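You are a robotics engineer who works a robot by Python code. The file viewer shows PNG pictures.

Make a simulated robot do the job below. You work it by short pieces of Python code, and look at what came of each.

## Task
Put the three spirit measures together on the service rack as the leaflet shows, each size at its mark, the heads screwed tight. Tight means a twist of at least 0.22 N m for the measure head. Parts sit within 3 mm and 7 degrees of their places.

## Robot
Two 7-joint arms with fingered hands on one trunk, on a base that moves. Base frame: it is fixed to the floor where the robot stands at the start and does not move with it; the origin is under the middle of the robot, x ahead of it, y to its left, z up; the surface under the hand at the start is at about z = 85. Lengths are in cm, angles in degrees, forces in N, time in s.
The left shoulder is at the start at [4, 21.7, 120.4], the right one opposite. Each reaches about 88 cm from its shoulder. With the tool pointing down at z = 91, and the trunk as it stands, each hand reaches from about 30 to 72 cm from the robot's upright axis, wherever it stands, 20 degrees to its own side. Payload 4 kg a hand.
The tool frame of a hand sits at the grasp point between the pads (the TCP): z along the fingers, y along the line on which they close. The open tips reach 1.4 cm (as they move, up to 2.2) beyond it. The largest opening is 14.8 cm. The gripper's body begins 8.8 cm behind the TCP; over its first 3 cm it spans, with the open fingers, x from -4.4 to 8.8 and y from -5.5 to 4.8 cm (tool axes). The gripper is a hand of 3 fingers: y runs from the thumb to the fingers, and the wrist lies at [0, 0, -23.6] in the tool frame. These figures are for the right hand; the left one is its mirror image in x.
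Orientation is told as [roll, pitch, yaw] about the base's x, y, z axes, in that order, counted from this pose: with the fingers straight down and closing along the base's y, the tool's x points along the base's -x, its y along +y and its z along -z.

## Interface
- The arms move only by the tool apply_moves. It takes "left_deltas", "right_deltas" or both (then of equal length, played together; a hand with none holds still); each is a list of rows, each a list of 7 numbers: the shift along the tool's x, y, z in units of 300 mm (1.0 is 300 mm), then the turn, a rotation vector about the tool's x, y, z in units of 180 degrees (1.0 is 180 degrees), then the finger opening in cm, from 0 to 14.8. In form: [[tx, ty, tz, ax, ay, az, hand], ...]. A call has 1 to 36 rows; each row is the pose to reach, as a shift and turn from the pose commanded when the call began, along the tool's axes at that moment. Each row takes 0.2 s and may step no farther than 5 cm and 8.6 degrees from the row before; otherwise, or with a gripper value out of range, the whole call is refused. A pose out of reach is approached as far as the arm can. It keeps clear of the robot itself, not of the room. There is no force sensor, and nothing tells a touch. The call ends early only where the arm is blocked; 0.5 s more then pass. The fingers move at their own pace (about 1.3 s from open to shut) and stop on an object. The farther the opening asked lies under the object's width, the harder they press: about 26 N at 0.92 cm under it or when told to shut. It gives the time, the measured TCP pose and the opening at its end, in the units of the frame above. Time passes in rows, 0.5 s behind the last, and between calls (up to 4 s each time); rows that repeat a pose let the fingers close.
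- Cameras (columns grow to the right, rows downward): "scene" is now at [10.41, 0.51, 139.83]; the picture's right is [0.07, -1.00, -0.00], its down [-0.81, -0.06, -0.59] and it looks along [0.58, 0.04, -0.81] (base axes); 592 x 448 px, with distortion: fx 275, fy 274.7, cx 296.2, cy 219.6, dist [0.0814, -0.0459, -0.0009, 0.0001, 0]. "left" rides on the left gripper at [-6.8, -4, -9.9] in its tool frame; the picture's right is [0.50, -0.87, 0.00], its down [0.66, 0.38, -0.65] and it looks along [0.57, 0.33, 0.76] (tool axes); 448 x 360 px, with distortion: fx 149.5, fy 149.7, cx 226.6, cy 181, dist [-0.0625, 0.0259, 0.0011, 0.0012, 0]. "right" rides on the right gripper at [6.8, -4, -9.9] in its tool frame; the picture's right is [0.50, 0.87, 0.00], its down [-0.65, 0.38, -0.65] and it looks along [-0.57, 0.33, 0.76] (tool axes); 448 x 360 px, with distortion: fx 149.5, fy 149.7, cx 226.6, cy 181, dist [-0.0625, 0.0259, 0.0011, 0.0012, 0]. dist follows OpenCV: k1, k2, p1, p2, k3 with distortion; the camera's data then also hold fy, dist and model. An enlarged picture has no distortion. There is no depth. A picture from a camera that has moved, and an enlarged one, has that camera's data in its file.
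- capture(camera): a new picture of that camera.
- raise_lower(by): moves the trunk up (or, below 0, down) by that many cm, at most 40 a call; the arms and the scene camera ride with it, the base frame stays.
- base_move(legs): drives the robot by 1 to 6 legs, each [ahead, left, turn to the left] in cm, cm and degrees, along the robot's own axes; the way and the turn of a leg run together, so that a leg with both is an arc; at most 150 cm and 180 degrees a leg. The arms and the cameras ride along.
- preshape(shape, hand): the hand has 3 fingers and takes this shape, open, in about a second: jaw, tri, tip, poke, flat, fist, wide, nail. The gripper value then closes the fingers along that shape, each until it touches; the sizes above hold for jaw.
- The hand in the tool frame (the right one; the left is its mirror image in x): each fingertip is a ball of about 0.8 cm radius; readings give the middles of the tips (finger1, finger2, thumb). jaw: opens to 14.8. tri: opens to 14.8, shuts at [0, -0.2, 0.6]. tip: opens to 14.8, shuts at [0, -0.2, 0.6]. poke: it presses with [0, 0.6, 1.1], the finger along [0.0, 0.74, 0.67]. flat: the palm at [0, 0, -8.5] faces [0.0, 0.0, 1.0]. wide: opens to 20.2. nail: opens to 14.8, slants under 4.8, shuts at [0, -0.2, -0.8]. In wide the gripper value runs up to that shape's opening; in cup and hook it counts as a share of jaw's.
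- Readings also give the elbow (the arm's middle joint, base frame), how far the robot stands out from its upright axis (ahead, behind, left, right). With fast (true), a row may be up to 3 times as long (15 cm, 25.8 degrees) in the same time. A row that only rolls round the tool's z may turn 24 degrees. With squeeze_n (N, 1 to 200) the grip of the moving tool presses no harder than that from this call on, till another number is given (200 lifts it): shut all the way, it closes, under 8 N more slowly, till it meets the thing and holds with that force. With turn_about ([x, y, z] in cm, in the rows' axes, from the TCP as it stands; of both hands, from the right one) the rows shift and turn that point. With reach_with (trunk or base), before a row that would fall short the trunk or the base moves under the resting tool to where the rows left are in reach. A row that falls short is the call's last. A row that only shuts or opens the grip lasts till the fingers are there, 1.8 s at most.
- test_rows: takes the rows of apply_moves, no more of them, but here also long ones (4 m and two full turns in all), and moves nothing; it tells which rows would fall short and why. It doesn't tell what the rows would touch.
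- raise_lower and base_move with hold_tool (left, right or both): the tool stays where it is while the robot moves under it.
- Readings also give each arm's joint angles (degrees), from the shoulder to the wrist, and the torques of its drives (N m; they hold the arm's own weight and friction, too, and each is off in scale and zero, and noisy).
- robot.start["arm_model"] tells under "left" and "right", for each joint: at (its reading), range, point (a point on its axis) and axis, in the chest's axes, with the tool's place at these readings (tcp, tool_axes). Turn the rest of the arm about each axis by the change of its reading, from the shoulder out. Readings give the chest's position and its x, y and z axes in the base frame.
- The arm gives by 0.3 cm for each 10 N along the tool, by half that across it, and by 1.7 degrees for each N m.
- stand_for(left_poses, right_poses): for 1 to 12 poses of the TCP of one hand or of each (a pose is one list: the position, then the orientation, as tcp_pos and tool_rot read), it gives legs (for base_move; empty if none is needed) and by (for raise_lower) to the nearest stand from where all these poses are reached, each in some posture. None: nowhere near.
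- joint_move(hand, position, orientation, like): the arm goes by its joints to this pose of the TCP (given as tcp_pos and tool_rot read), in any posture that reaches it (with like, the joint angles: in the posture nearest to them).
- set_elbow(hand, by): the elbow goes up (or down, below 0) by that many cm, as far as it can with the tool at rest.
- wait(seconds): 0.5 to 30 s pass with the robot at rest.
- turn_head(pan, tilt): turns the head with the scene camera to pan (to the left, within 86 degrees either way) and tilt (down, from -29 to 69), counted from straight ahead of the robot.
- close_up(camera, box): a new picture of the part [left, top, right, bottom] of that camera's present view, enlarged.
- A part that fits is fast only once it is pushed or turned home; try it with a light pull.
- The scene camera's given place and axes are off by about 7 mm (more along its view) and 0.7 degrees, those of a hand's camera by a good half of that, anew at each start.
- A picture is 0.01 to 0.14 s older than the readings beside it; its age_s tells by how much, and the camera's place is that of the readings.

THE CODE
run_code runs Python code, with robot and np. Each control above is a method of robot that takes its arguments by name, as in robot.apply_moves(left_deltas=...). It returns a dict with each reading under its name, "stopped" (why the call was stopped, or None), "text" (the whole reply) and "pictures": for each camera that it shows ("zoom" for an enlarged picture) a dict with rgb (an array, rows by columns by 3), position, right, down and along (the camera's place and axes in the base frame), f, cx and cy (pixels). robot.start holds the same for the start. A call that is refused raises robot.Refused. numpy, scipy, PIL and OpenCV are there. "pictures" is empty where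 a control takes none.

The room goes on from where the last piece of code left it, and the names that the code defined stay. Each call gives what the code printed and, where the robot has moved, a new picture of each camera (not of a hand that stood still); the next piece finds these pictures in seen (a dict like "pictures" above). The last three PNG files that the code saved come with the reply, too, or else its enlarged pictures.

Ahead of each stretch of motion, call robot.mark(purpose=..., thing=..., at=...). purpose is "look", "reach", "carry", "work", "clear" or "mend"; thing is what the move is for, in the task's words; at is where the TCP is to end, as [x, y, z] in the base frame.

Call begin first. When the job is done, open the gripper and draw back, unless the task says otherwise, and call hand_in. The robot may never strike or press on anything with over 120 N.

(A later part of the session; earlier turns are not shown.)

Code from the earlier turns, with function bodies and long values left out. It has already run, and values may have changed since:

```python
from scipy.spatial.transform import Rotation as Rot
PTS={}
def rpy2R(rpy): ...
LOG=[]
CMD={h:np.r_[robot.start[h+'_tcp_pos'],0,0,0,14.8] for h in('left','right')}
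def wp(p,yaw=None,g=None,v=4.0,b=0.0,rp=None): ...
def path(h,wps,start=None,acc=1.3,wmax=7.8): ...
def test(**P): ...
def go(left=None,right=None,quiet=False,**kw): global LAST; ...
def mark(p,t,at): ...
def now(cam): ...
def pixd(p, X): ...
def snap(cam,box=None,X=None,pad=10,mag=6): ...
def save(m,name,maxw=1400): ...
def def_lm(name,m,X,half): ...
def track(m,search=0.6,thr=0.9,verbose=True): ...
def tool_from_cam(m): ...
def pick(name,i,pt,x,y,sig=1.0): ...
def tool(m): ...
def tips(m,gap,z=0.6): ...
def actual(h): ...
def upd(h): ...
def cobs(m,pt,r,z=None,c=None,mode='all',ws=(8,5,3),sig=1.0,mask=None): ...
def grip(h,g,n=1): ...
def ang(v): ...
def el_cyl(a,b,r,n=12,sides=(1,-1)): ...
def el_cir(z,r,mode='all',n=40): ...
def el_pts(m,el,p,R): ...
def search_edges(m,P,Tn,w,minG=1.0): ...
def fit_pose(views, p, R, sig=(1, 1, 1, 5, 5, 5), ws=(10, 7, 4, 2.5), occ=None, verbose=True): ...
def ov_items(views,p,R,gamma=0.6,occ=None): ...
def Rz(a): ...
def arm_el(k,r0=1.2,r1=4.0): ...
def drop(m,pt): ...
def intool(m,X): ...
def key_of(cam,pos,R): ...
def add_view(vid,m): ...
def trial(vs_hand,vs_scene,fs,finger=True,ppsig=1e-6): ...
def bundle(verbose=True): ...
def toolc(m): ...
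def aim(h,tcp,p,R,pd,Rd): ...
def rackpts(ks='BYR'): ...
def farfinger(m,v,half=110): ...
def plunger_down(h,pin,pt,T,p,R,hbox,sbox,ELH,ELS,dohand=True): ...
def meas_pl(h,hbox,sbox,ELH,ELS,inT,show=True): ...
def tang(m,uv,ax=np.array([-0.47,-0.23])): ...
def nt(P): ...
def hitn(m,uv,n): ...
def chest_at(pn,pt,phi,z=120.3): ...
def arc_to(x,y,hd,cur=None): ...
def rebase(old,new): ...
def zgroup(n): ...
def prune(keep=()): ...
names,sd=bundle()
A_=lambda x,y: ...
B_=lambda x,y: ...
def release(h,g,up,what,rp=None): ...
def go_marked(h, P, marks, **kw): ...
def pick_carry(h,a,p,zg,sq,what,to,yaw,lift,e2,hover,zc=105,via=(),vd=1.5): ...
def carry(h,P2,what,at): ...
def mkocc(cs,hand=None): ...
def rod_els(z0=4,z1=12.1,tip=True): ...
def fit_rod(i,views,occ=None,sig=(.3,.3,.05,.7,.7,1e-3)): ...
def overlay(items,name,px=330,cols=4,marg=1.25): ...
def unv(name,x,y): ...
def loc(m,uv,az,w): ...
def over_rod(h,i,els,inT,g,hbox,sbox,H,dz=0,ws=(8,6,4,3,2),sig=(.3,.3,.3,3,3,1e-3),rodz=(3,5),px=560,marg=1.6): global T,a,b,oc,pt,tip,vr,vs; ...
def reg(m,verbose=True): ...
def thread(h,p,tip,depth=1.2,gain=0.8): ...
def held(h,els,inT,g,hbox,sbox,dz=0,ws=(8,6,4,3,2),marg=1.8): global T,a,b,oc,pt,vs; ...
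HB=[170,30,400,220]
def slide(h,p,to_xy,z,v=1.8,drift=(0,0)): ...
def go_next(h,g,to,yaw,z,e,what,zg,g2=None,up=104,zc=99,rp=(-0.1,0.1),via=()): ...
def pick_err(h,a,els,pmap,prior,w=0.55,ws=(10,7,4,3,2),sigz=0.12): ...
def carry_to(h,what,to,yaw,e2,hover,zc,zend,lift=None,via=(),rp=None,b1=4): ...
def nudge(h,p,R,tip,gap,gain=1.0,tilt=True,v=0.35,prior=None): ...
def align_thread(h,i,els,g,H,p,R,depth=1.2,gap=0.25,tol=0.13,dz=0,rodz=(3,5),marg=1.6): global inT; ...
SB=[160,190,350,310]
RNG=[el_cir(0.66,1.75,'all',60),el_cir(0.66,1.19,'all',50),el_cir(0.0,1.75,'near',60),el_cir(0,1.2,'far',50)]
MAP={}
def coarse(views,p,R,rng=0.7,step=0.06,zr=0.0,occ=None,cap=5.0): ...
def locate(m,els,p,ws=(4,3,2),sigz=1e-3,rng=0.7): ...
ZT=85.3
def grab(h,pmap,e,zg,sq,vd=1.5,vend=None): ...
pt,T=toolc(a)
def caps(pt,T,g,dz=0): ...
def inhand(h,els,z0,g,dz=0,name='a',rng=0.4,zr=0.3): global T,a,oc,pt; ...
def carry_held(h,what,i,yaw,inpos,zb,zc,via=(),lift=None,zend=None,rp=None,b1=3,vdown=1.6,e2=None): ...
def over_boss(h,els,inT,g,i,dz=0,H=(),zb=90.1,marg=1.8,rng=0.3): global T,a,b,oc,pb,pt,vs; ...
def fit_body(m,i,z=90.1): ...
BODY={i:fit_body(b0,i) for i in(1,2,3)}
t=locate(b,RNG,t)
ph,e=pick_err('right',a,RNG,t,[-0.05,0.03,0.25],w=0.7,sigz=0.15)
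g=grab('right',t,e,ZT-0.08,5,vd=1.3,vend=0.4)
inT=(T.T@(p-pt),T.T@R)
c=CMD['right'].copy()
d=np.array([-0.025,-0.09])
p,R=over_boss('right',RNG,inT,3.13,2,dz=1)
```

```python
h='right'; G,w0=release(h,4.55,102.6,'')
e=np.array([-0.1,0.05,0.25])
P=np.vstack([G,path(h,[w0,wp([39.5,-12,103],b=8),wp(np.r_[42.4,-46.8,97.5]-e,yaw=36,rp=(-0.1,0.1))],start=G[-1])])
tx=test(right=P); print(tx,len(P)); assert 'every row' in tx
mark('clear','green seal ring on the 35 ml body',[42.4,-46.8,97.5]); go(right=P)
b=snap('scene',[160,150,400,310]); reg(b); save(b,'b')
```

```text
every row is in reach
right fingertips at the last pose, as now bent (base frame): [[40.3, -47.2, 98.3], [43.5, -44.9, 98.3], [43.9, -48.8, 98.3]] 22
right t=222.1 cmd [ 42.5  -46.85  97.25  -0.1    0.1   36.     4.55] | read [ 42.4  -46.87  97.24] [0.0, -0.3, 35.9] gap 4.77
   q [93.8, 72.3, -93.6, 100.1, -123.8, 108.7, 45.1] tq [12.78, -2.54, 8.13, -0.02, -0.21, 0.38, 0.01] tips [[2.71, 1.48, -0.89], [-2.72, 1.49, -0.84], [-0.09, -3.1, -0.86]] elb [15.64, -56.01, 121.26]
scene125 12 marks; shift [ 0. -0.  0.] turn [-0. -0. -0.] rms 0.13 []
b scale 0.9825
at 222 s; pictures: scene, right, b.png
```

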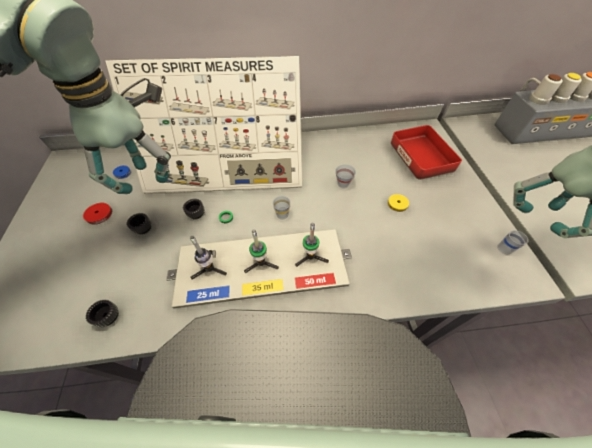

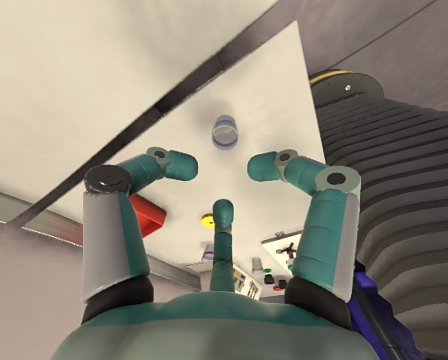

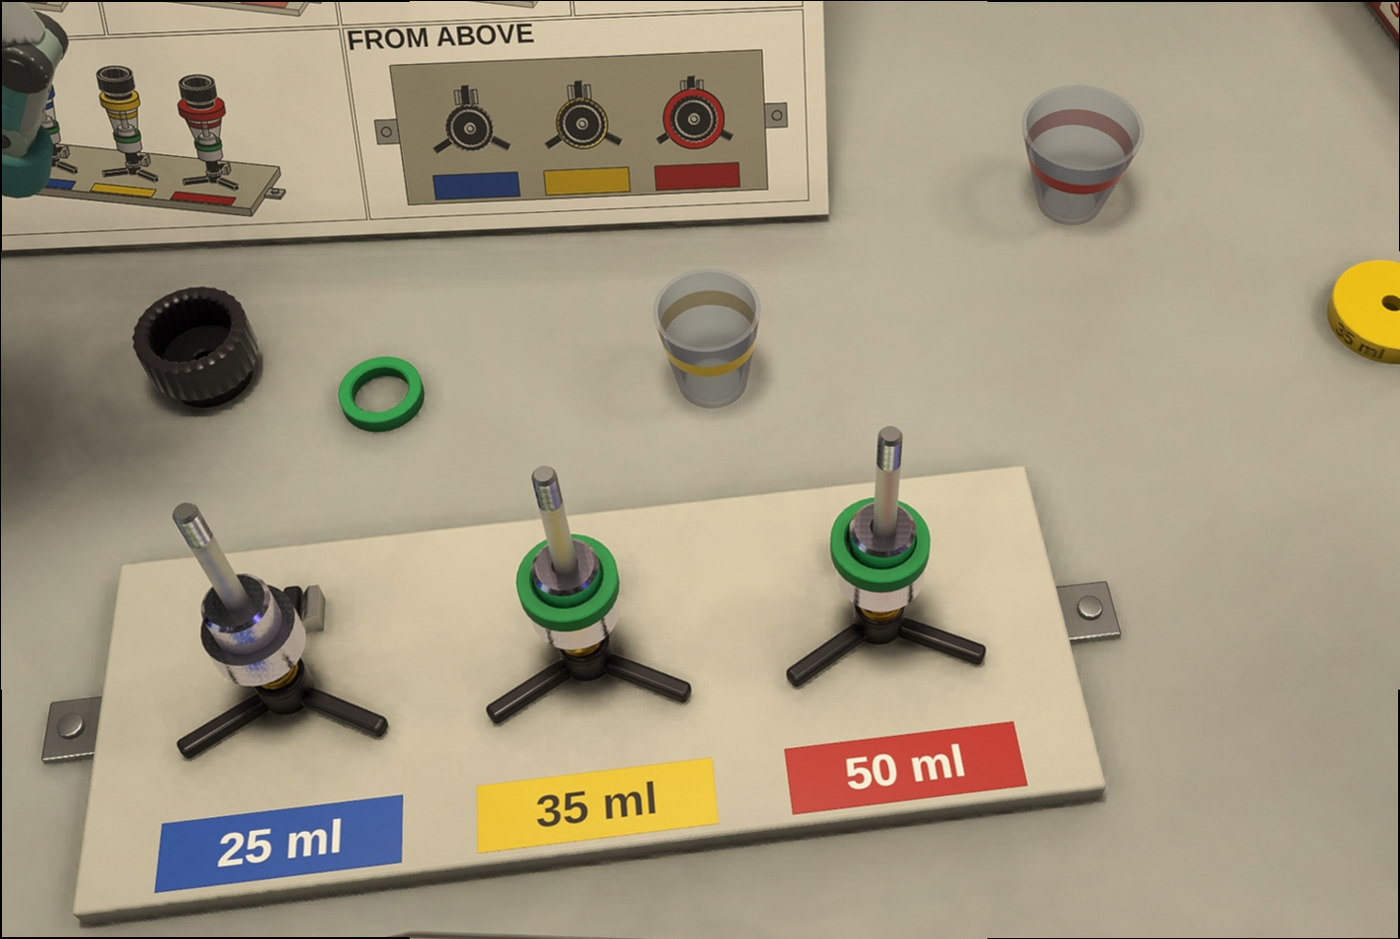

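```python
pm=locate(b,RNG,MAP['riL'],sigz=1e-3); print(pm); MAP['riL']=pm
mark('reach','green seal ring for the 25 ml measure',[pm[0],pm[1],85.3])
r=robot.preshape(shape='nail',hand='left'); LAST=r; CMD['left'][6]=14.8; print(r['text'][:600])
e=np.array([0,0.07,0.2])
P=path('left',[wp([50,20,98],yaw=-8,g=5.5,rp=(-0.3,-0.25),b=4,v=3),wp(np.r_[pm[:2],89.0]-e,g=4.5,v=2.2)])
tx=test(left=P); print(tx,len(P)); assert 'every row' in tx
go(left=P)
a=snap('left',[150,90,300,230]); ph,e=pick_err('left',a,RNG,pm,e)
overlay(ov_items([(a,RNG)],ph,np.eye(3),0.8),'a',px=500,cols=1,marg=2.5)
```

```text
fit [51.12 17.51 85.3 ] rpy [-0.  0. -0.] sd [0.01 0.01 0.   0.   0.   0.  ] med 0.2 n 146
[51.12 17.51 85.3 ]
clock: 223.0
left_tcp_pos: [46.86, 27.95, 104.12]
left_tool_rot: [-0.1, 0.4, -4.8]
left_finger_gap: 13.89
left_shape: nail
left_fingertips: [[-7.08, 4.03, 0.62], [7.04, 3.99, 0.51], [0.07, -8.01, 0.66]]
left_joint angles: [109.2, 54.3, -102.7, 107.1, -113.4, 108.8, -76.5]
left_joint torques: [10.02, -2.24, 6.83, -0.05, 0.02, 0.06, -0.01]
left_elbow: [27.26, 48.9, 127.45]
right_tcp_pos: [42.42, -46.84, 97.26]
right_tool_rot: [0.0, -0.3, 35.9]
right_finger_gap: 4.77
right_shape: nail
right_fingertips: [[2.71, 1.48, -0.89], [-2.72, 1.49, -0.84], [-0.09, -3.1, -0.86]]
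right_joint angles: [93.9, 72
every row is in reach
left fingertips at the last pose, as now bent (base frame): [[58.5, 20.6, 88.2], [44.6, 22.5, 88.2], [49.8, 9.3, 88.3]] 10
left t=225.8 cmd [51.12 17.44 88.8  -0.3  -0.25 -8.    4.5 ] | read [50.93 17.42 88.78] [0.1, 0.0, -7.8] gap 4.69
   q [88.4, 37.4, -102.2, 98.2, -120.7, 91.9, -62.0] tq [11.73, -0.32, 6.73, 0.52, -0.02, -0.08, -0.02] tips [[-2.64, 1.42, -0.82], [2.56, 1.47, -0.85], [-0.01, -3.12, -0.65]] elb [35.52, 40.4, 118.88]
fit [51.08 17.54 85.28] rpy [0. 0. 0.] sd [0.01 0.01 0.02 0.   0.   0.  ] med 0.3 n 136
apparent-map [-0.04  0.03 -0.02] measured err [-0.23 -0.07 -0.07] used [-0.13 -0.01  0.05]
at 226 s; pictures: scene, left, a.png
```

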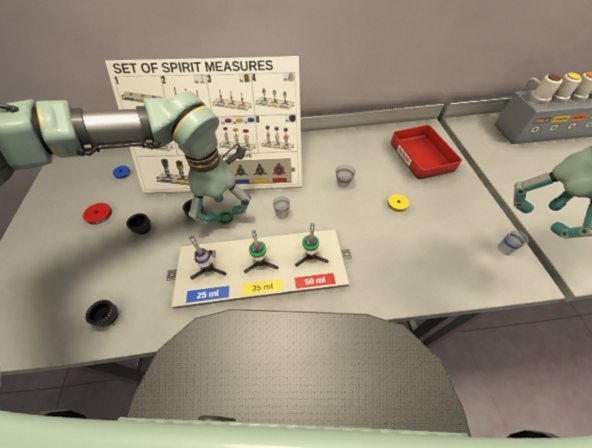

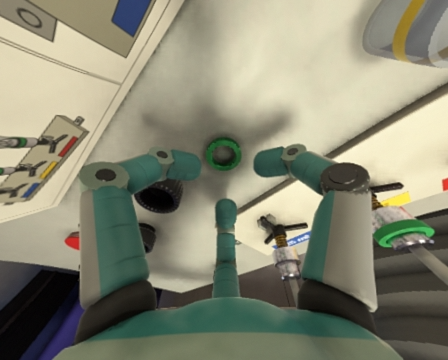

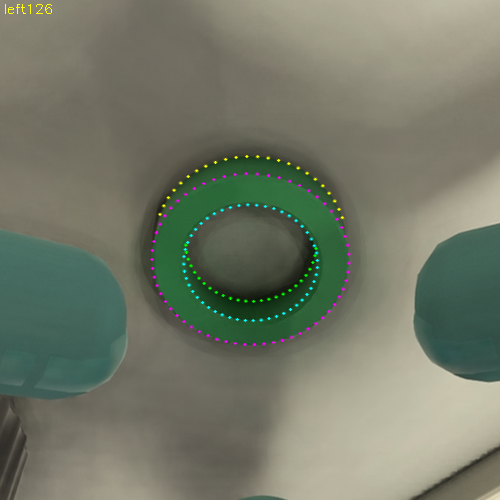

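```python
e=np.array([-0.17,-0.03,0.03])
gp=grab('left',pm,e,ZT-0.08,5,vd=1.3,vend=0.5); print(gp)
p,R=inhand('left',RNG,0.0,gp,dz=1)
```

```text
left t=228.6 cmd [51.29 17.54 85.19 -0.3  -0.25 -8.    0.  ] | read [50.95 17.59 85.27] [0.1, 0.0, -7.8] gap 3.15
   q [84.5, 36.7, -102.9, 95.9, -122.4, 88.4, -61.4] tq [12.06, 0.06, 6.73, 1.09, 0.0, 0.05, 0.01] tips [[-2.0, 1.14, -0.79], [1.88, 0.97, -0.9], [-0.06, -2.36, -0.89]] elb [35.72, 39.8, 116.74]
3.15
fit [51.14 17.49 85.29] rpy [0.81 0.52 0.  ] sd [0.02 0.02 0.03 0.36 0.35 0.  ] med 0.17 n 102
in tool [ 0.01 -0.05 -0.22]
at 229 s; pictures: scene, left, a.png
```

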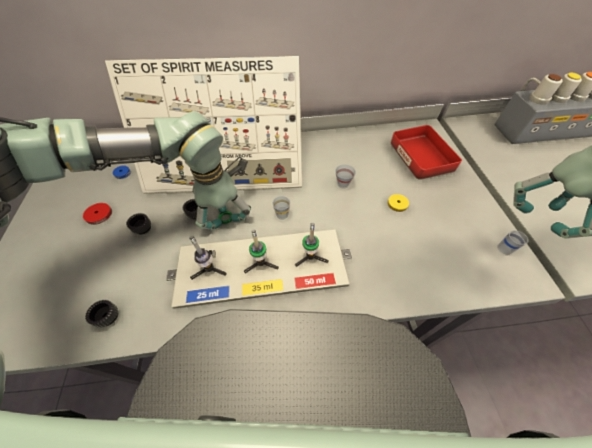

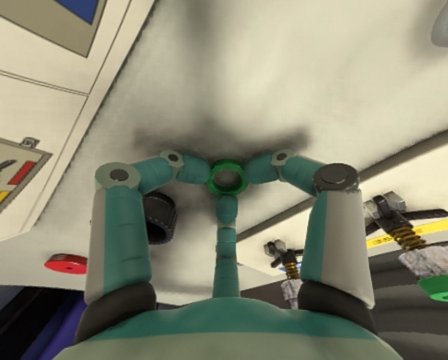

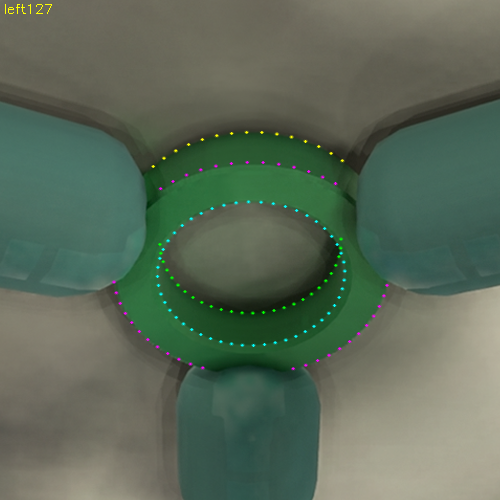

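```python
h='left'; inT=(T.T@(p-pt),T.T@R); c=CMD[h].copy(); e2=np.array([-0.06,0.08,0.17]); yaw=5; rp=(-0.3,-0.25)
Tn=rpy2R([*rp,yaw]); tcp=np.r_[BODY[1][:2],94.0]-Tn@inT[0]-e2
W=[wp(c[:3]+[0,0,1.6],v=0.8),wp([c[0]-1,c[1],101.2],v=2.5,b=5),wp([tcp[0],tcp[1],101.2],yaw=yaw,b=1.2),wp(tcp,v=1.6)]
carry(h,path(h,W),'green seal ring onto the 25 ml valve body',[tcp[0],tcp[1],91.6])
p,R=over_boss(h,RNG,inT,LAST['left_finger_gap'],1,dz=1)
```

```text
left t=232.9 cmd [36.84 18.57 93.61 -0.3  -0.25  5.    0.  ] | read [36.74 18.63 93.91] [0.1, 0.2, 4.7] gap 0.69
   q [92.6, 48.5, -99.5, 132.4, -124.7, 100.2, -30.3] tq [8.7, -0.2, 4.87, 0.78, 0.12, 0.15, -0.08] tips [[-0.9, 0.54, -0.79], [1.02, 0.66, -0.76], [-0.04, -1.33, -0.8]] elb [31.25, 45.79, 121.15]
left128 3 marks; shift [-0.04 -0.    0.02] turn [0.   0.01 0.01] rms 0.27 []
scene129 12 marks; shift [0. 0. 0.] turn [ 0.   -0.01 -0.  ] rms 0.19 []
fit [36.5  18.41 93.94] rpy [ 0.51  0.57 12.75] sd [0.04 0.03 0.03 1.11 1.35 0.  ] med 0.42 n 22
off body [-0.27 -0.19  3.84] in tool [ 0.21 -0.2  -0.1 ] true-cmd [-0.14  0.06  0.23]
at 233 s; pictures: scene, left, a.png
```

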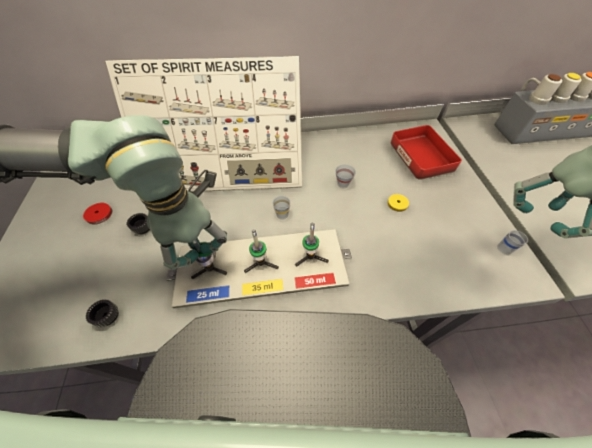

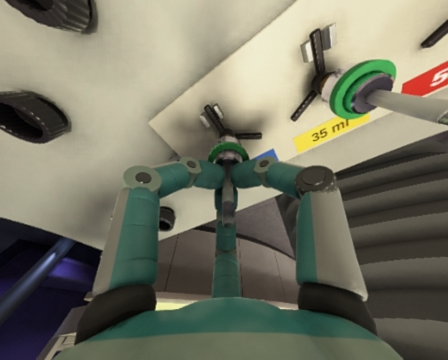

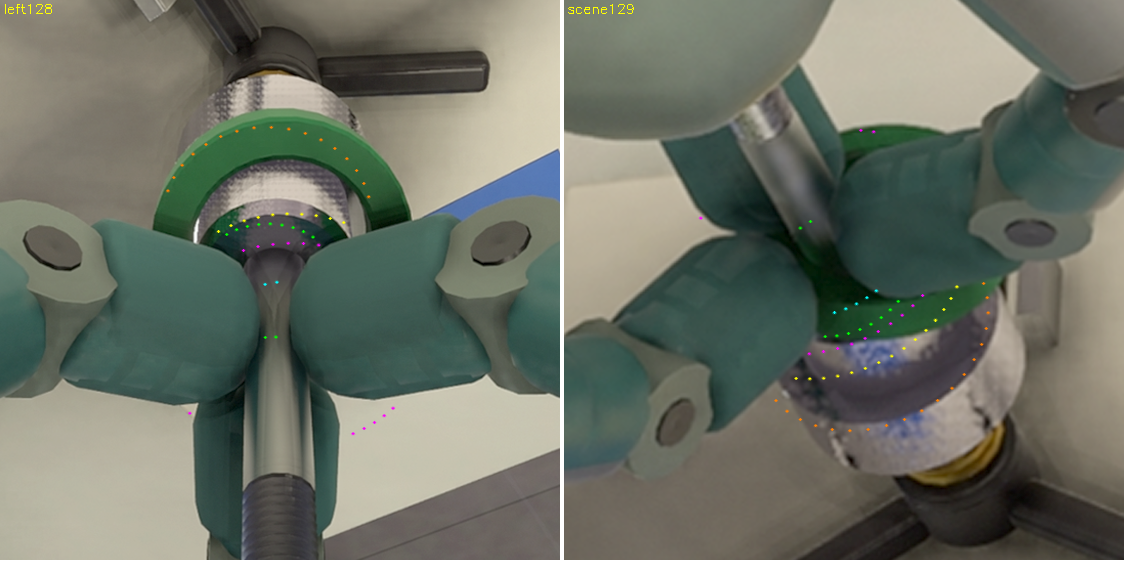

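```python
a=snap('left',[180,110,280,210]); b=snap('scene',[180,228,232,280]); reg(a); reg(b)
pt,T=toolc(a); oc=mkocc(caps(pt,T,0.69,1),'left'); print(pt)
vs=[(a,RNG),(b,RNG)]
best=[]
for tilt in (0,8,16,24):
    az=np.radians(335); R0=Rot.from_rotvec(np.radians(tilt)*np.array([-np.sin(az),np.cos(az),0])).as_matrix()
    p0=coarse(vs,np.array([37.3,18.35,93.15]),R0,0.5,zr=0.4,occ=oc)
    p,R=fit_pose(vs,p0,R0,sig=(.4,.4,.4,8,8,1e-3),ws=(6,4,3,2),occ=oc); best.append((p,R))
overlay(ov_items(vs,*best[0],0.7,oc)+ov_items(vs,*best[2],0.7,oc),'a',px=560,cols=2,marg=1.8)
```

```text
left128 3 marks; shift [-0.04 -0.    0.02] turn [0.01 0.01 0.02] rms 0.29 []
scene129 12 marks; shift [ 0.  0. -0.] turn [ 0. -0.  0.] rms 0.29 []
[36.7  18.63 93.84]
fit [37.31 18.18 92.76] rpy [0.58 1.6  0.01] sd [0.02 0.02 0.02 1.22 1.01 0.  ] med 0.39 n 38
fit [37.3  18.1  93.01] rpy [ 3.92 14.45  0.31] sd [0.01 0.01 0.02 0.97 0.75 0.  ] med 0.36 n 59
fit [37.29 18.17 93.04] rpy [ 9.15 15.1   1.45] sd [0.01 0.01 0.02 0.91 0.66 0.  ] med 0.25 n 65
fit [37.18 18.18 92.99] rpy [ 9.04 21.2   1.45] sd [0.03 0.01 0.03 1.47 1.84 0.  ] med 0.41 n 46
at 233 s; pictures: a.png
```

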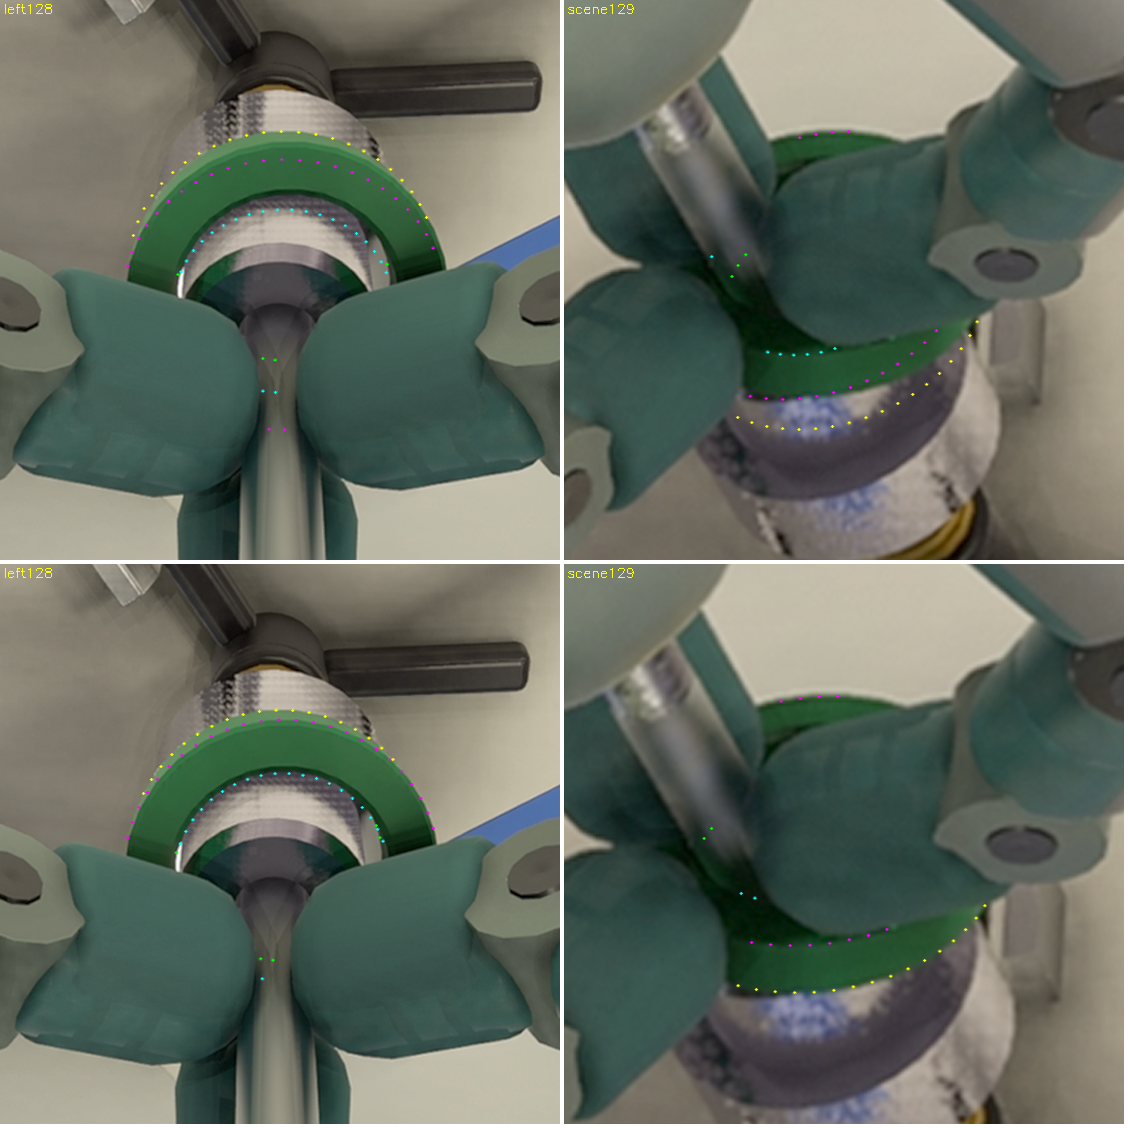

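```python
mark('mend','green seal ring on the 25 ml valve body',[36.77,18.6,92.7])
go(left=grip('left',4.65))
a=snap('left',[180,110,280,210]); b=snap('scene',[180,228,232,280]); reg(a); reg(b)
pt,T=toolc(a); oc=mkocc(caps(pt,T,4.65,1),'left'); print(pt)
vs=[(a,RNG),(b,RNG)]
p0=coarse(vs,best[2][0],best[2][1],0.5,zr=0.4,occ=oc); p,R=fit_pose(vs,p0,best[2][1],sig=(.4,.4,.4,8,8,1e-3),ws=(6,4,3,2),occ=oc)
overlay(ov_items(vs,p,R,0.7,oc),'a',px=560,cols=2,marg=2.0)
```

```text
left t=234.2 cmd [36.84 18.57 93.61 -0.3  -0.25  5.    4.65] | read [36.65 18.58 93.82] [0.1, 0.2, 4.7] gap 4.75
   q [92.5, 48.5, -99.5, 132.4, -124.8, 100.1, -30.3] tq [9.51, -0.15, 5.8, 0.92, 0.02, 0.04, -0.03] tips [[-2.67, 1.49, -0.74], [2.73, 1.49, -0.8], [0.0, -3.2, -0.77]] elb [31.45, 45.88, 121.09]
no landmarks left132
scene133 2 marks; shift [-0. -0. -0.] turn [-0.    0.01  0.  ] rms 0.16 []
[36.74 18.68 93.81]
fit [37.16 18.38 92.86] rpy [11.2  21.85  2.1 ] sd [0.01 0.01 0.01 0.71 0.64 0.  ] med 0.48 n 117
at 234 s; pictures: scene, left, a.png
```

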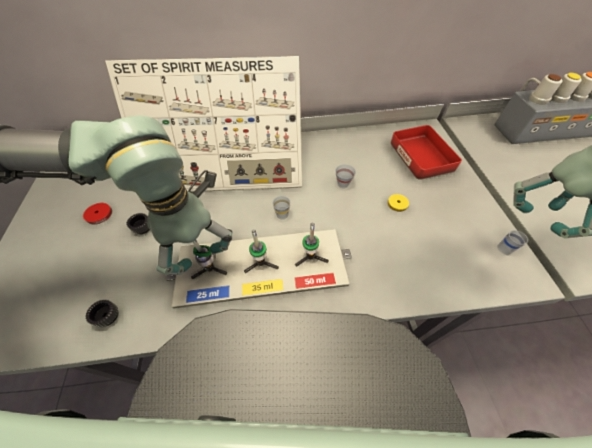

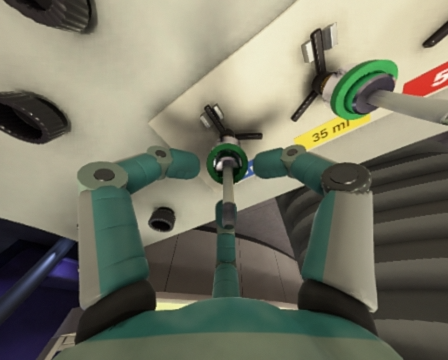

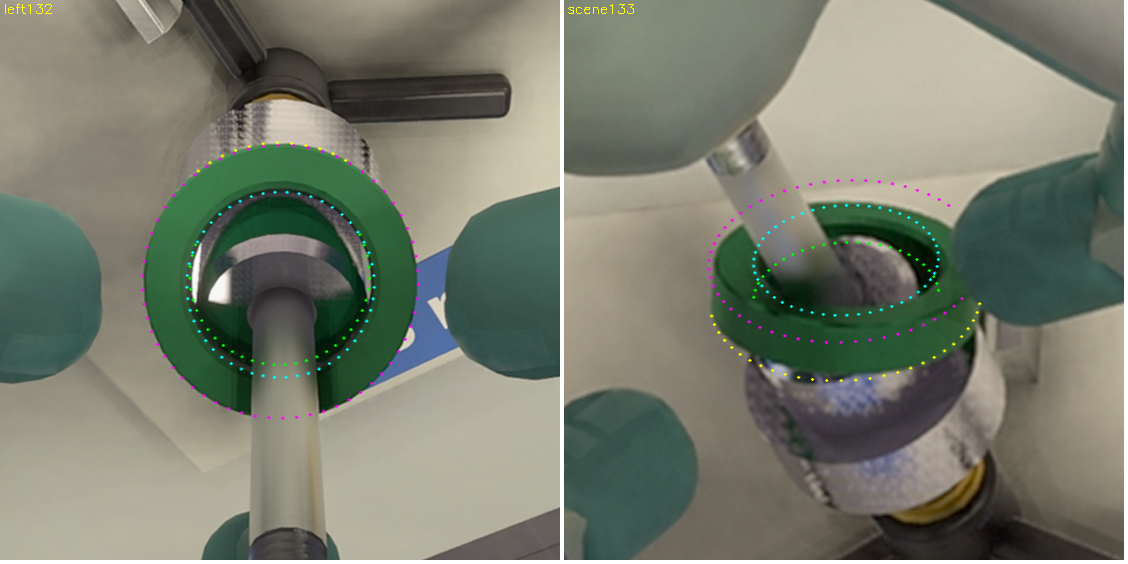

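```python
a=snap('left',HB); b=snap('scene',SB); reg(a); reg(b)
pt,T=toolc(a); oc=mkocc(caps(pt,T,4.65,1),'left'); print(pt)
vs=[(a,RNG),(b,RNG)]; best=[]
for tilt in (28,34,40):
    az=np.radians(335); R0=Rot.from_rotvec(np.radians(tilt)*np.array([-np.sin(az),np.cos(az),0])).as_matrix()
    p0=coarse(vs,np.array([37.1,18.4,92.8]),R0,0.4,zr=0.3,occ=oc)
    p,R=fit_pose(vs,p0,R0,sig=(.4,.4,.4,8,8,1e-3),ws=(6,4,3,2),occ=oc); best.append((p,R)); print(np.degrees(np.arccos(R[2,2])),np.degrees(np.arctan2(R[1,2],R[0,2])))
p,R=best[1]
it=ov_items(vs,p,R,0.7,oc); ib=ov_items([(m,[el_cir(3.15,1.0),el_cir(1.55,1.6,'near')]) for m in(a,b)],BODY[1],np.eye(3),0.7,oc)
overlay([(x[0],x[1],x[2]+y[2],x[3]) for x,y in zip(it,ib)],'a',px=600,cols=2,marg=1.8)
```

```text
left132 2 marks; shift [ 0.02 -0.02 -0.02] turn [-0.01 -0.01 -0.  ] rms 0.08 []
scene133 12 marks; shift [0. 0. 0.] turn [ 0. -0. -0.] rms 0.16 []
[36.77 18.65 93.79]
fit [37.06 18.4  92.78] rpy [13.86 32.09  3.41] sd [0.01 0.   0.01 0.5  0.37 0.  ] med 0.29 n 212
34.659635626881716 -21.496959320253634
fit [37.06 18.4  92.78] rpy [13.78 32.12  3.25] sd [0.01 0.   0.01 0.51 0.37 0.  ] med 0.31 n 212
34.6623966762447 -21.513703020255623
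fit [37.06 18.4  92.78] rpy [13.7  32.15  3.08] sd [0.01 0.   0.01 0.52 0.36 0.  ] med 0.3 n 217
34.66083486663025 -21.530637398437626
at 234 s; pictures: a.png
```

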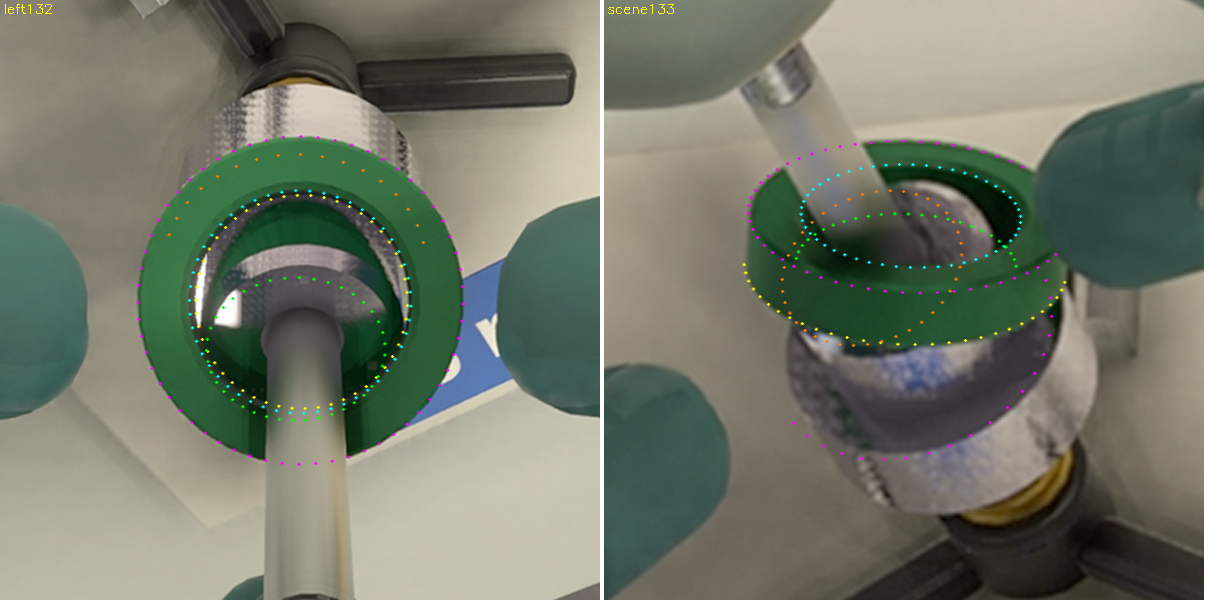

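```python
h='left'; c=CMD[h].copy(); mark('mend','green seal ring on the 25 ml valve body',[36.75,18.6,91.85])
P1=path(h,[wp(c[:3]+[-0.02,-0.03,-2.6],v=1.0)]); G=P1[-1:].copy(); G[0,6]=3.3
P2=path(h,[wp(G[0,:3]+[0,0,0.65],v=0.25)],start=G[-1])
go(left=np.vstack([P1,G,P2]))
a=snap('left',HB); b=snap('scene',SB); reg(a); reg(b)
pt,T=toolc(a); oc=mkocc(caps(pt,T,3.3,1),'left'); print(pt)
vs=[(a,RNG),(b,RNG)]; best=[]
for tilt in (0,15,30):
    az=np.radians(338); R0=Rot.from_rotvec(np.radians(tilt)*np.array([-np.sin(az),np.cos(az),0])).as_matrix()
    p0=coarse(vs,np.array([36.85,18.55,92.6]),R0,0.3,zr=0.6,occ=oc)
    p,R=fit_pose(vs,p0,R0,sig=(.4,.4,.4,8,8,1e-3),ws=(6,4,3,2),occ=oc); best.append((p,R)); print(np.degrees(np.arccos(R[2,2])),np.degrees(np.arctan2(R[1,2],R[0,2])))
p,R=best[1]
it=ov_items(vs,p,R,0.7,oc); ib=ov_items([(m,[el_cir(3.15,1.0),el_cir(1.55,1.6,'near')]) for m in(a,b)],BODY[1],np.eye(3),0.7,oc)
overlay([(x[0],x[1],x[2]+y[2],x[3]) for x,y in zip(it,ib)],'a',px=600,cols=2,marg=1.8)
```

```text
left t=237.3 cmd [36.82 18.54 91.66 -0.3  -0.25  5.    3.3 ] | read [35.61 17.98 95.18] [0.1, 0.2, 4.7] gap 3.31
   q [93.8, 47.8, -98.1, 134.8, -123.5, 101.8, -28.1] tq [8.98, 0.03, 5.38, 0.62, -0.1, -0.07, -0.07] tips [[-2.12, 1.19, -0.81], [2.08, 1.21, -0.86], [0.03, -2.48, -0.81]] elb [31.69, 45.48, 121.68]
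left136 4 marks; shift [-0.07  0.01  0.09] turn [-0.03  0.02 -0.03] rms 0.36 []
scene137 12 marks; shift [0. 0. 0.] turn [ 0.   -0.01 -0.  ] rms 0.2 []
[35.61 18.03 95.19]
fit [37.06 18.34 92.59] rpy [3.03 3.01 0.08] sd [0.01 0.01 0.02 0.66 0.62 0.  ] med 0.41 n 96
4.269395327652034 -45.094634220441634
fit [37.07 18.32 92.63] rpy [ 6.62 12.45  0.9 ] sd [0.01 0.01 0.01 0.94 0.62 0.  ] med 0.39 n 102
14.079431823736423 -27.384982997349013
fit [36.89 18.39 92.64] rpy [14.83 29.72  4.27] sd [0.01 0.01 0.01 0.81 0.53 0.  ] med 0.41 n 139
32.910142026235555 -23.83049074166058
at 237 s; pictures: scene, left, a.png
```

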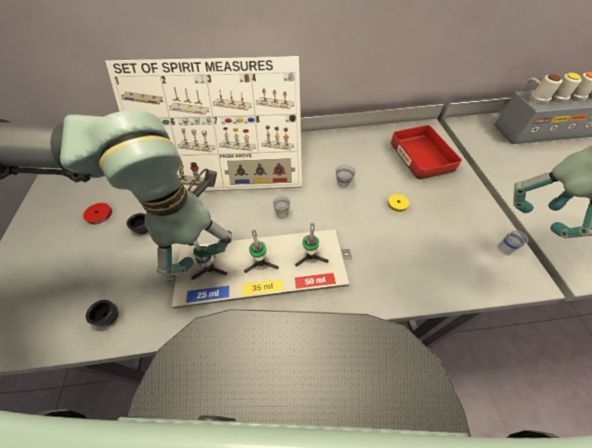

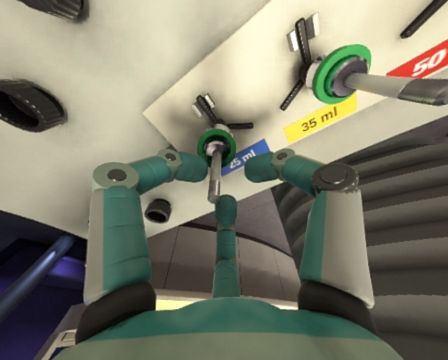

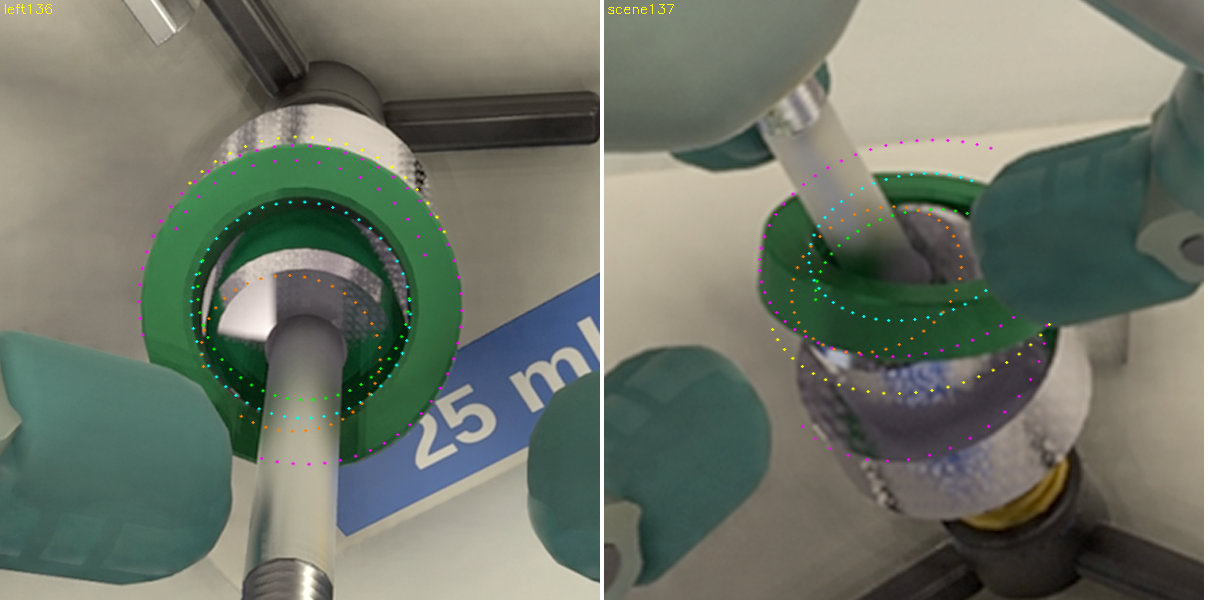

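```python
print(LAST['text']); print(LAST['stopped']); print(np.vstack([P1,G,P2]))
r=robot.capture(camera='left'); print(r['text'])
```

```text
clock: 237.3
left_tcp_pos: [35.61, 17.98, 95.18]
left_tool_rot: [0.1, 0.2, 4.7]
left_finger_gap: 3.31
left_shape: nail
left_fingertips: [[-2.12, 1.19, -0.81], [2.08, 1.21, -0.86], [0.03, -2.48, -0.81]]
left_joint angles: [93.8, 47.8, -98.1, 134.8, -123.5, 101.8, -28.1]
left_joint torques: [8.98, 0.03, 5.38, 0.62, -0.1, -0.07, -0.07]
left_elbow: [31.69, 45.48, 121.68]
right_tcp_pos: [42.28, -46.7, 97.22]
right_tool_rot: [0.1, -0.3, 35.9]
right_finger_gap: 4.77
right_shape: nail
right_fingertips: [[2.71, 1.48, -0.89], [-2.72, 1.49, -0.84], [-0.09, -3.1, -0.86]]
right_joint angles: [93.9, 72.4, -93.6, 100.2, -123.8, 108.8, 45.1]
right_joint torques: [12.27, -2.03, 7.96, -0.2, -0.16, 0.29, -0.02]
right_elbow: [15.44, -56.12, 121.1]
left joints allow a turn about the tool's z of: [150.0, -230.0]
trunk travel left (down, up): [-37.6, 13.0]
robot x, y, heading: [-0.53, 0.34, -2.0]
stands out: [49.9, 27.6, 53.4, 62.2]
chest position: [-0.27, -0.26, 120.3]
chest axes: [[0.9995, -0.0316, -0.0038], [0.0316, 0.9995, 0.0009], [0.0038, -0.001, 1.0]]
head pan, tilt: [2.1, 53.1]
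None
[[36.84 18.57 93.15 -0.3  -0.25  5.    4.65]
 [36.83 18.56 92.31 -0.3  -0.25  5.    4.65]
 [36.82 18.55 91.47 -0.3  -0.25  5.    4.65]
 [36.82 18.54 91.01 -0.3  -0.25  5.    4.65]
 [36.82 18.54 91.01 -0.3  -0.25  5.    3.3 ]
 [36.82 18.54 91.22 -0.3  -0.25  5.    3.3 ]
 [36.82 18.54 91.45 -0.3  -0.25  5.    3.3 ]
 [36.82 18.54 91.66 -0.3  -0.25  5.    3.3 ]]
taken
at 237 s; pictures: none, as the robot has not moved
```

```python
print(robot.test_rows(left_deltas=[[0,0,0,0,0,0,3.3]])['text'])
print(robot.test_rows(left_deltas=[[0,0,4.0/30,0,0,0,3.3]])['text'])
print(robot.start['arm_model']['left'])
upd('left'); upd('right')
for l in LOG[-4:]: print(l[1]['clock'],l[1]['left_tcp_pos'],l[1]['right_tcp_pos'],l[1]['chest position'],l[1]['robot x, y, heading'])
```

```text
every row is in reach
left fingertips at the last pose, as now bent (base frame): [[37.6, 19.3, 96.0], [33.4, 19.0, 96.1], [35.8, 15.5, 96.0]]
every row is in reach
left fingertips at the last pose, as now bent (base frame): [[37.6, 19.3, 92.0], [33.4, 19.0, 92.1], [35.8, 15.5, 92.0]]
{'at': [115.66, 26.74, -89.17, 101.34, -106.15, 120.18, -54.57], 'range': [[-66.0, 170.0], [-23.0, 147.0], [-147.0, 147.0], [2.0, 144.0], [-164.0, 164.0], [-164.0, 164.0], [-172.0, 172.0]], 'point': [[3.46, 14.7, 0.09], [3.46, 21.72, 0.09], [12.26, 26.65, 4.36], [33.99, 35.47, 14.97], [38.66, 27.7, 17.39], [43.06, 9.49, 19.83], [43.1, 9.49, 14.33]], 'axis': [[0.0, -1.0, 0.0005], [-0.4371, 0.0005, 0.8994], [-0.8033, -0.4501, -0.3901], [0.4429, -0.0134, -0.8965], [-0.2325, 0.964, -0.1292], [0.4972, 0.7064, 0.5038], [-0.0081, 0.0006, 1.0]], 'slides': [False, False, False, False, False, False, False], 'tcp': [43.25, 9.48, -3.74], 'tool_axes': [[-1.0, -0.001, -0.0081], [-0.001, 1.0, -0.0006], [0.0081, -0.0006, -1.0]]}
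left actual [35.69 18.02 95.1 ] [ 167.67   27.46 -178.19] err [-1.13 -0.52  3.43]
right actual [ 42.3  -46.65  97.32] [ 167.77   27.83 -147.19] err [-0.2   0.2   0.07]
228.6 [50.95, 17.59, 85.27] [42.29, -46.72, 97.21] [-0.08, -0.12, 120.27] [-0.53, 0.34, -2.0]
232.9 [36.74, 18.63, 93.91] [42.25, -46.71, 97.24] [-0.31, -0.27, 120.31] [-0.53, 0.34, -2.0]
234.2 [36.65, 18.58, 93.82] [42.28, -46.69, 97.22] [-0.27, -0.26, 120.3] [-0.53, 0.34, -2.0]
237.3 [35.61, 17.98, 95.18] [42.28, -46.7, 97.22] [-0.27, -0.26, 120.3] [-0.53, 0.34, -2.0]
at 237 s; pictures: scene
```

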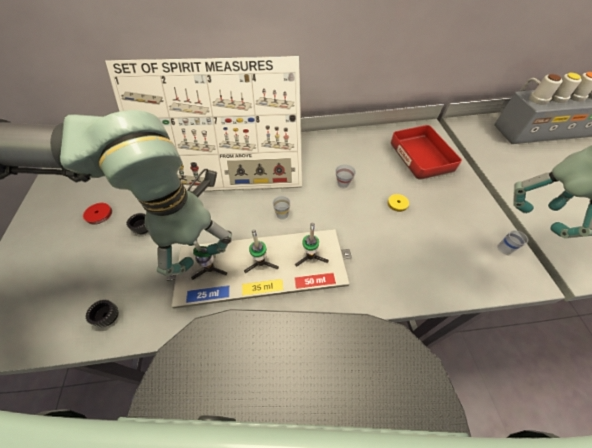

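```python
az=np.radians(335); R0=Rot.from_rotvec(np.radians(40)*np.array([-np.sin(az),np.cos(az),0])).as_matrix()
Tw=rpy2R(c[3:6]); R0=np.diag([-1.,1,-1]); Tt=rpy2R(c[3:6])
dtrue=Tt@Tw.T@(CMD['left'][:3]-c[:3]); print(dtrue); CMD['left'][:3]=c[:3]+dtrue; print(CMD['left']); upd('left')
# guard: make the reference rotation private to the helpers
def rpy2R(e,_R=np.diag([-1.,1,-1])): return Rot.from_euler('xyz',e,degrees=True).as_matrix()@_R
def R2rpy(T,_R=np.diag([-1.,1,-1])): return Rot.from_matrix(T@_R.T).as_euler('xyz',degrees=True)
print(np.abs(rpy2R(c[3:6])-Tt).max(), R2rpy(Tt))
import types
used=set()
for k,v in list(globals().items()):
    if isinstance(v,types.FunctionType) and v.__globals__ is globals():
        def names(co):
            s=set(co.co_names)
            for x in co.co_consts:
                if isinstance(x,types.CodeType): s|=names(x)
            return s
        used|={n for n in names(v.__code__) if n in globals() and not isinstance(globals()[n],(types.FunctionType,types.ModuleType,type))}
print(sorted(used))
```

```text
[-1.06 -0.64  1.51]
[35.78 17.93 95.12 -0.3  -0.25  5.    3.3 ]
left actual [35.69 18.02 95.1 ] [0.12 0.15 4.87] err [-0.09  0.09 -0.02]
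0.0 [-0.3  -0.25  5.  ]
['ARM', 'BOD', 'BODY', 'CAL', 'CMD', 'ERR', 'EXTRA', 'FING', 'HB', 'HIST', 'INTR', 'LAST', 'LM', 'LOG', 'MOUNT', 'NV', 'OBS', 'PRI', 'PTS', 'RH', 'SB', 'SH', 'ST', 'SZ', 'T', 'VD', 'VIEWS', 'VS', 'ZG', 'a', 'b', 'inT', 'items', 'nd', 'pb', 'pt', 'robot', 'td', 'tip', 'vr', 'vs', 'x']
at 237 s; pictures: none, as the robot has not moved
```

```python
a=snap('left',HB); b=snap('scene',SB); reg(a); reg(b)
pt,T=toolc(a); oc=mkocc(caps(pt,T,3.3,1),'left')
vs=[(a,RNG),(b,RNG)]
p,R=fit_pose(vs,best[2][0],best[2][1],sig=(.4,.4,.4,8,8,1e-3),ws=(6,4,3,2),occ=oc); print(np.degrees(np.arccos(R[2,2])),np.degrees(np.arctan2(R[1,2],R[0,2])))
vr=[(a,rod_els(8,11.8,False)),(b,rod_els(8,12.1,True))]
tip,pr,Rr=fit_rod(1,vr,oc); print(tip,PTS['t1'])
it=ov_items(vs,p,R,0.7,oc); ib=ov_items([(m,[el_cir(3.15,1.0),el_cir(1.55,1.6,'near'),el_cir(0.03,1.6,'near')]) for m in(a,b)],BODY[1],np.eye(3),0.7,oc); ir=ov_items([(m,e_[1:]) for m,e_ in vr],pr,Rr,0.7,oc)
overlay([(x_[0],x_[1],x_[2]+y_[2]+z_[2],x_[3]) for x_,y_,z_ in zip(it,ib,ir)],'a',px=650,cols=2,marg=1.5)
```

```text
left136 4 marks; shift [-0.08  0.01  0.09] turn [-0.03  0.02 -0.04] rms 0.31 []
scene137 12 marks; shift [0. 0. 0.] turn [ 0.   -0.01 -0.  ] rms 0.21 []
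fit [36.91 18.35 92.76] rpy [14.12 34.    3.9 ] sd [0.   0.01 0.01 0.57 0.36 0.  ] med 0.34 n 186
36.48582010374563 -20.32844567089855
fit [36.83 18.5  86.41] rpy [-0.1   0.24 -0.  ] sd [0.08 0.06 0.05 0.35 0.5  0.  ] med 0.53 n 39
[36.88 18.52 98.81] [36.75 18.53 98.85]
at 237 s; pictures: a.png
```

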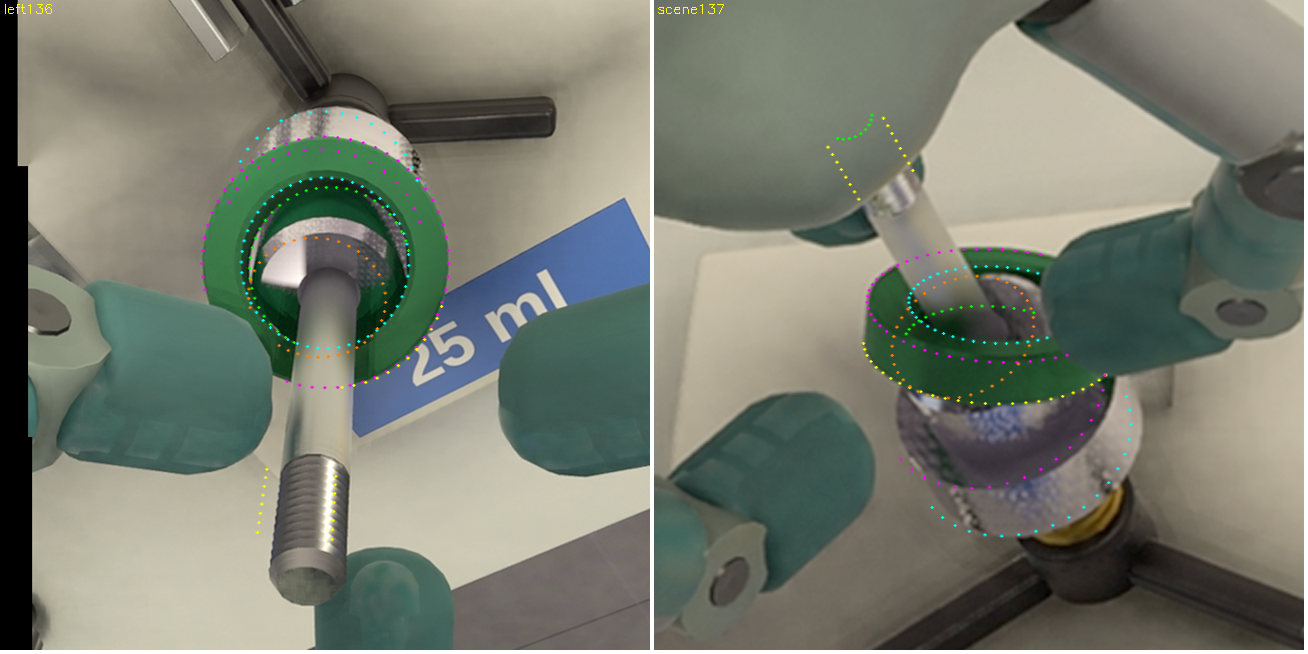

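```python
er=[el_cyl([0,0,7.8],[0,0,10.4],.385,14),el_cyl([0,0,10.8],[0,0,12.1],.39,8),el_cir(12.4,.3,'all',24)]
vr=[(a,er),(b,er[:2])]
base=np.r_[PTS['pin1'][:2],86.41]
Ri=Rot.from_euler('xyz',[1.0,-0.6,0],degrees=True).as_matrix()
pr,Rr=fit_pose(vr,base,Ri,sig=(.04,.04,.05,2,2,1e-3),ws=(9,7,5,3),occ=oc); print(pr+Rr[:,2]*12.4)
eb=[el_cir(3.15,1.0),el_cir(1.55,1.6,'near'),el_cir(0.03,1.6,'near')]
pb_,Rb=fit_pose([(a,eb),(b,eb)],BODY[1]+[-0.05,-0.1,0],Rr,sig=(.3,.3,.1,2,2,1e-3),ws=(6,4,3),occ=oc)
ib=ov_items([(m,eb) for m in(a,b)],pb_,Rb,0.7,oc); ir=ov_items(vr,pr,Rr,0.7,oc)
overlay([(y_[0],y_[1],y_[2]+z_[2],y_[3]) for y_,z_ in zip(ib,ir)],'a',px=650,cols=2,marg=1.9)
```

```text
fit [36.78 18.48 86.4 ] rpy [ 0.74 -0.81  0.  ] sd [0.04 0.03 0.02 0.17 0.21 0.  ] med 0.47 n 55
[36.61 18.32 98.8 ]
fit [36.77 18.43 90.07] rpy [ 0.08 -0.05  0.01] sd [0.01 0.01 0.02 0.28 0.27 0.  ] med 0.34 n 90
at 237 s; pictures: a.png
```

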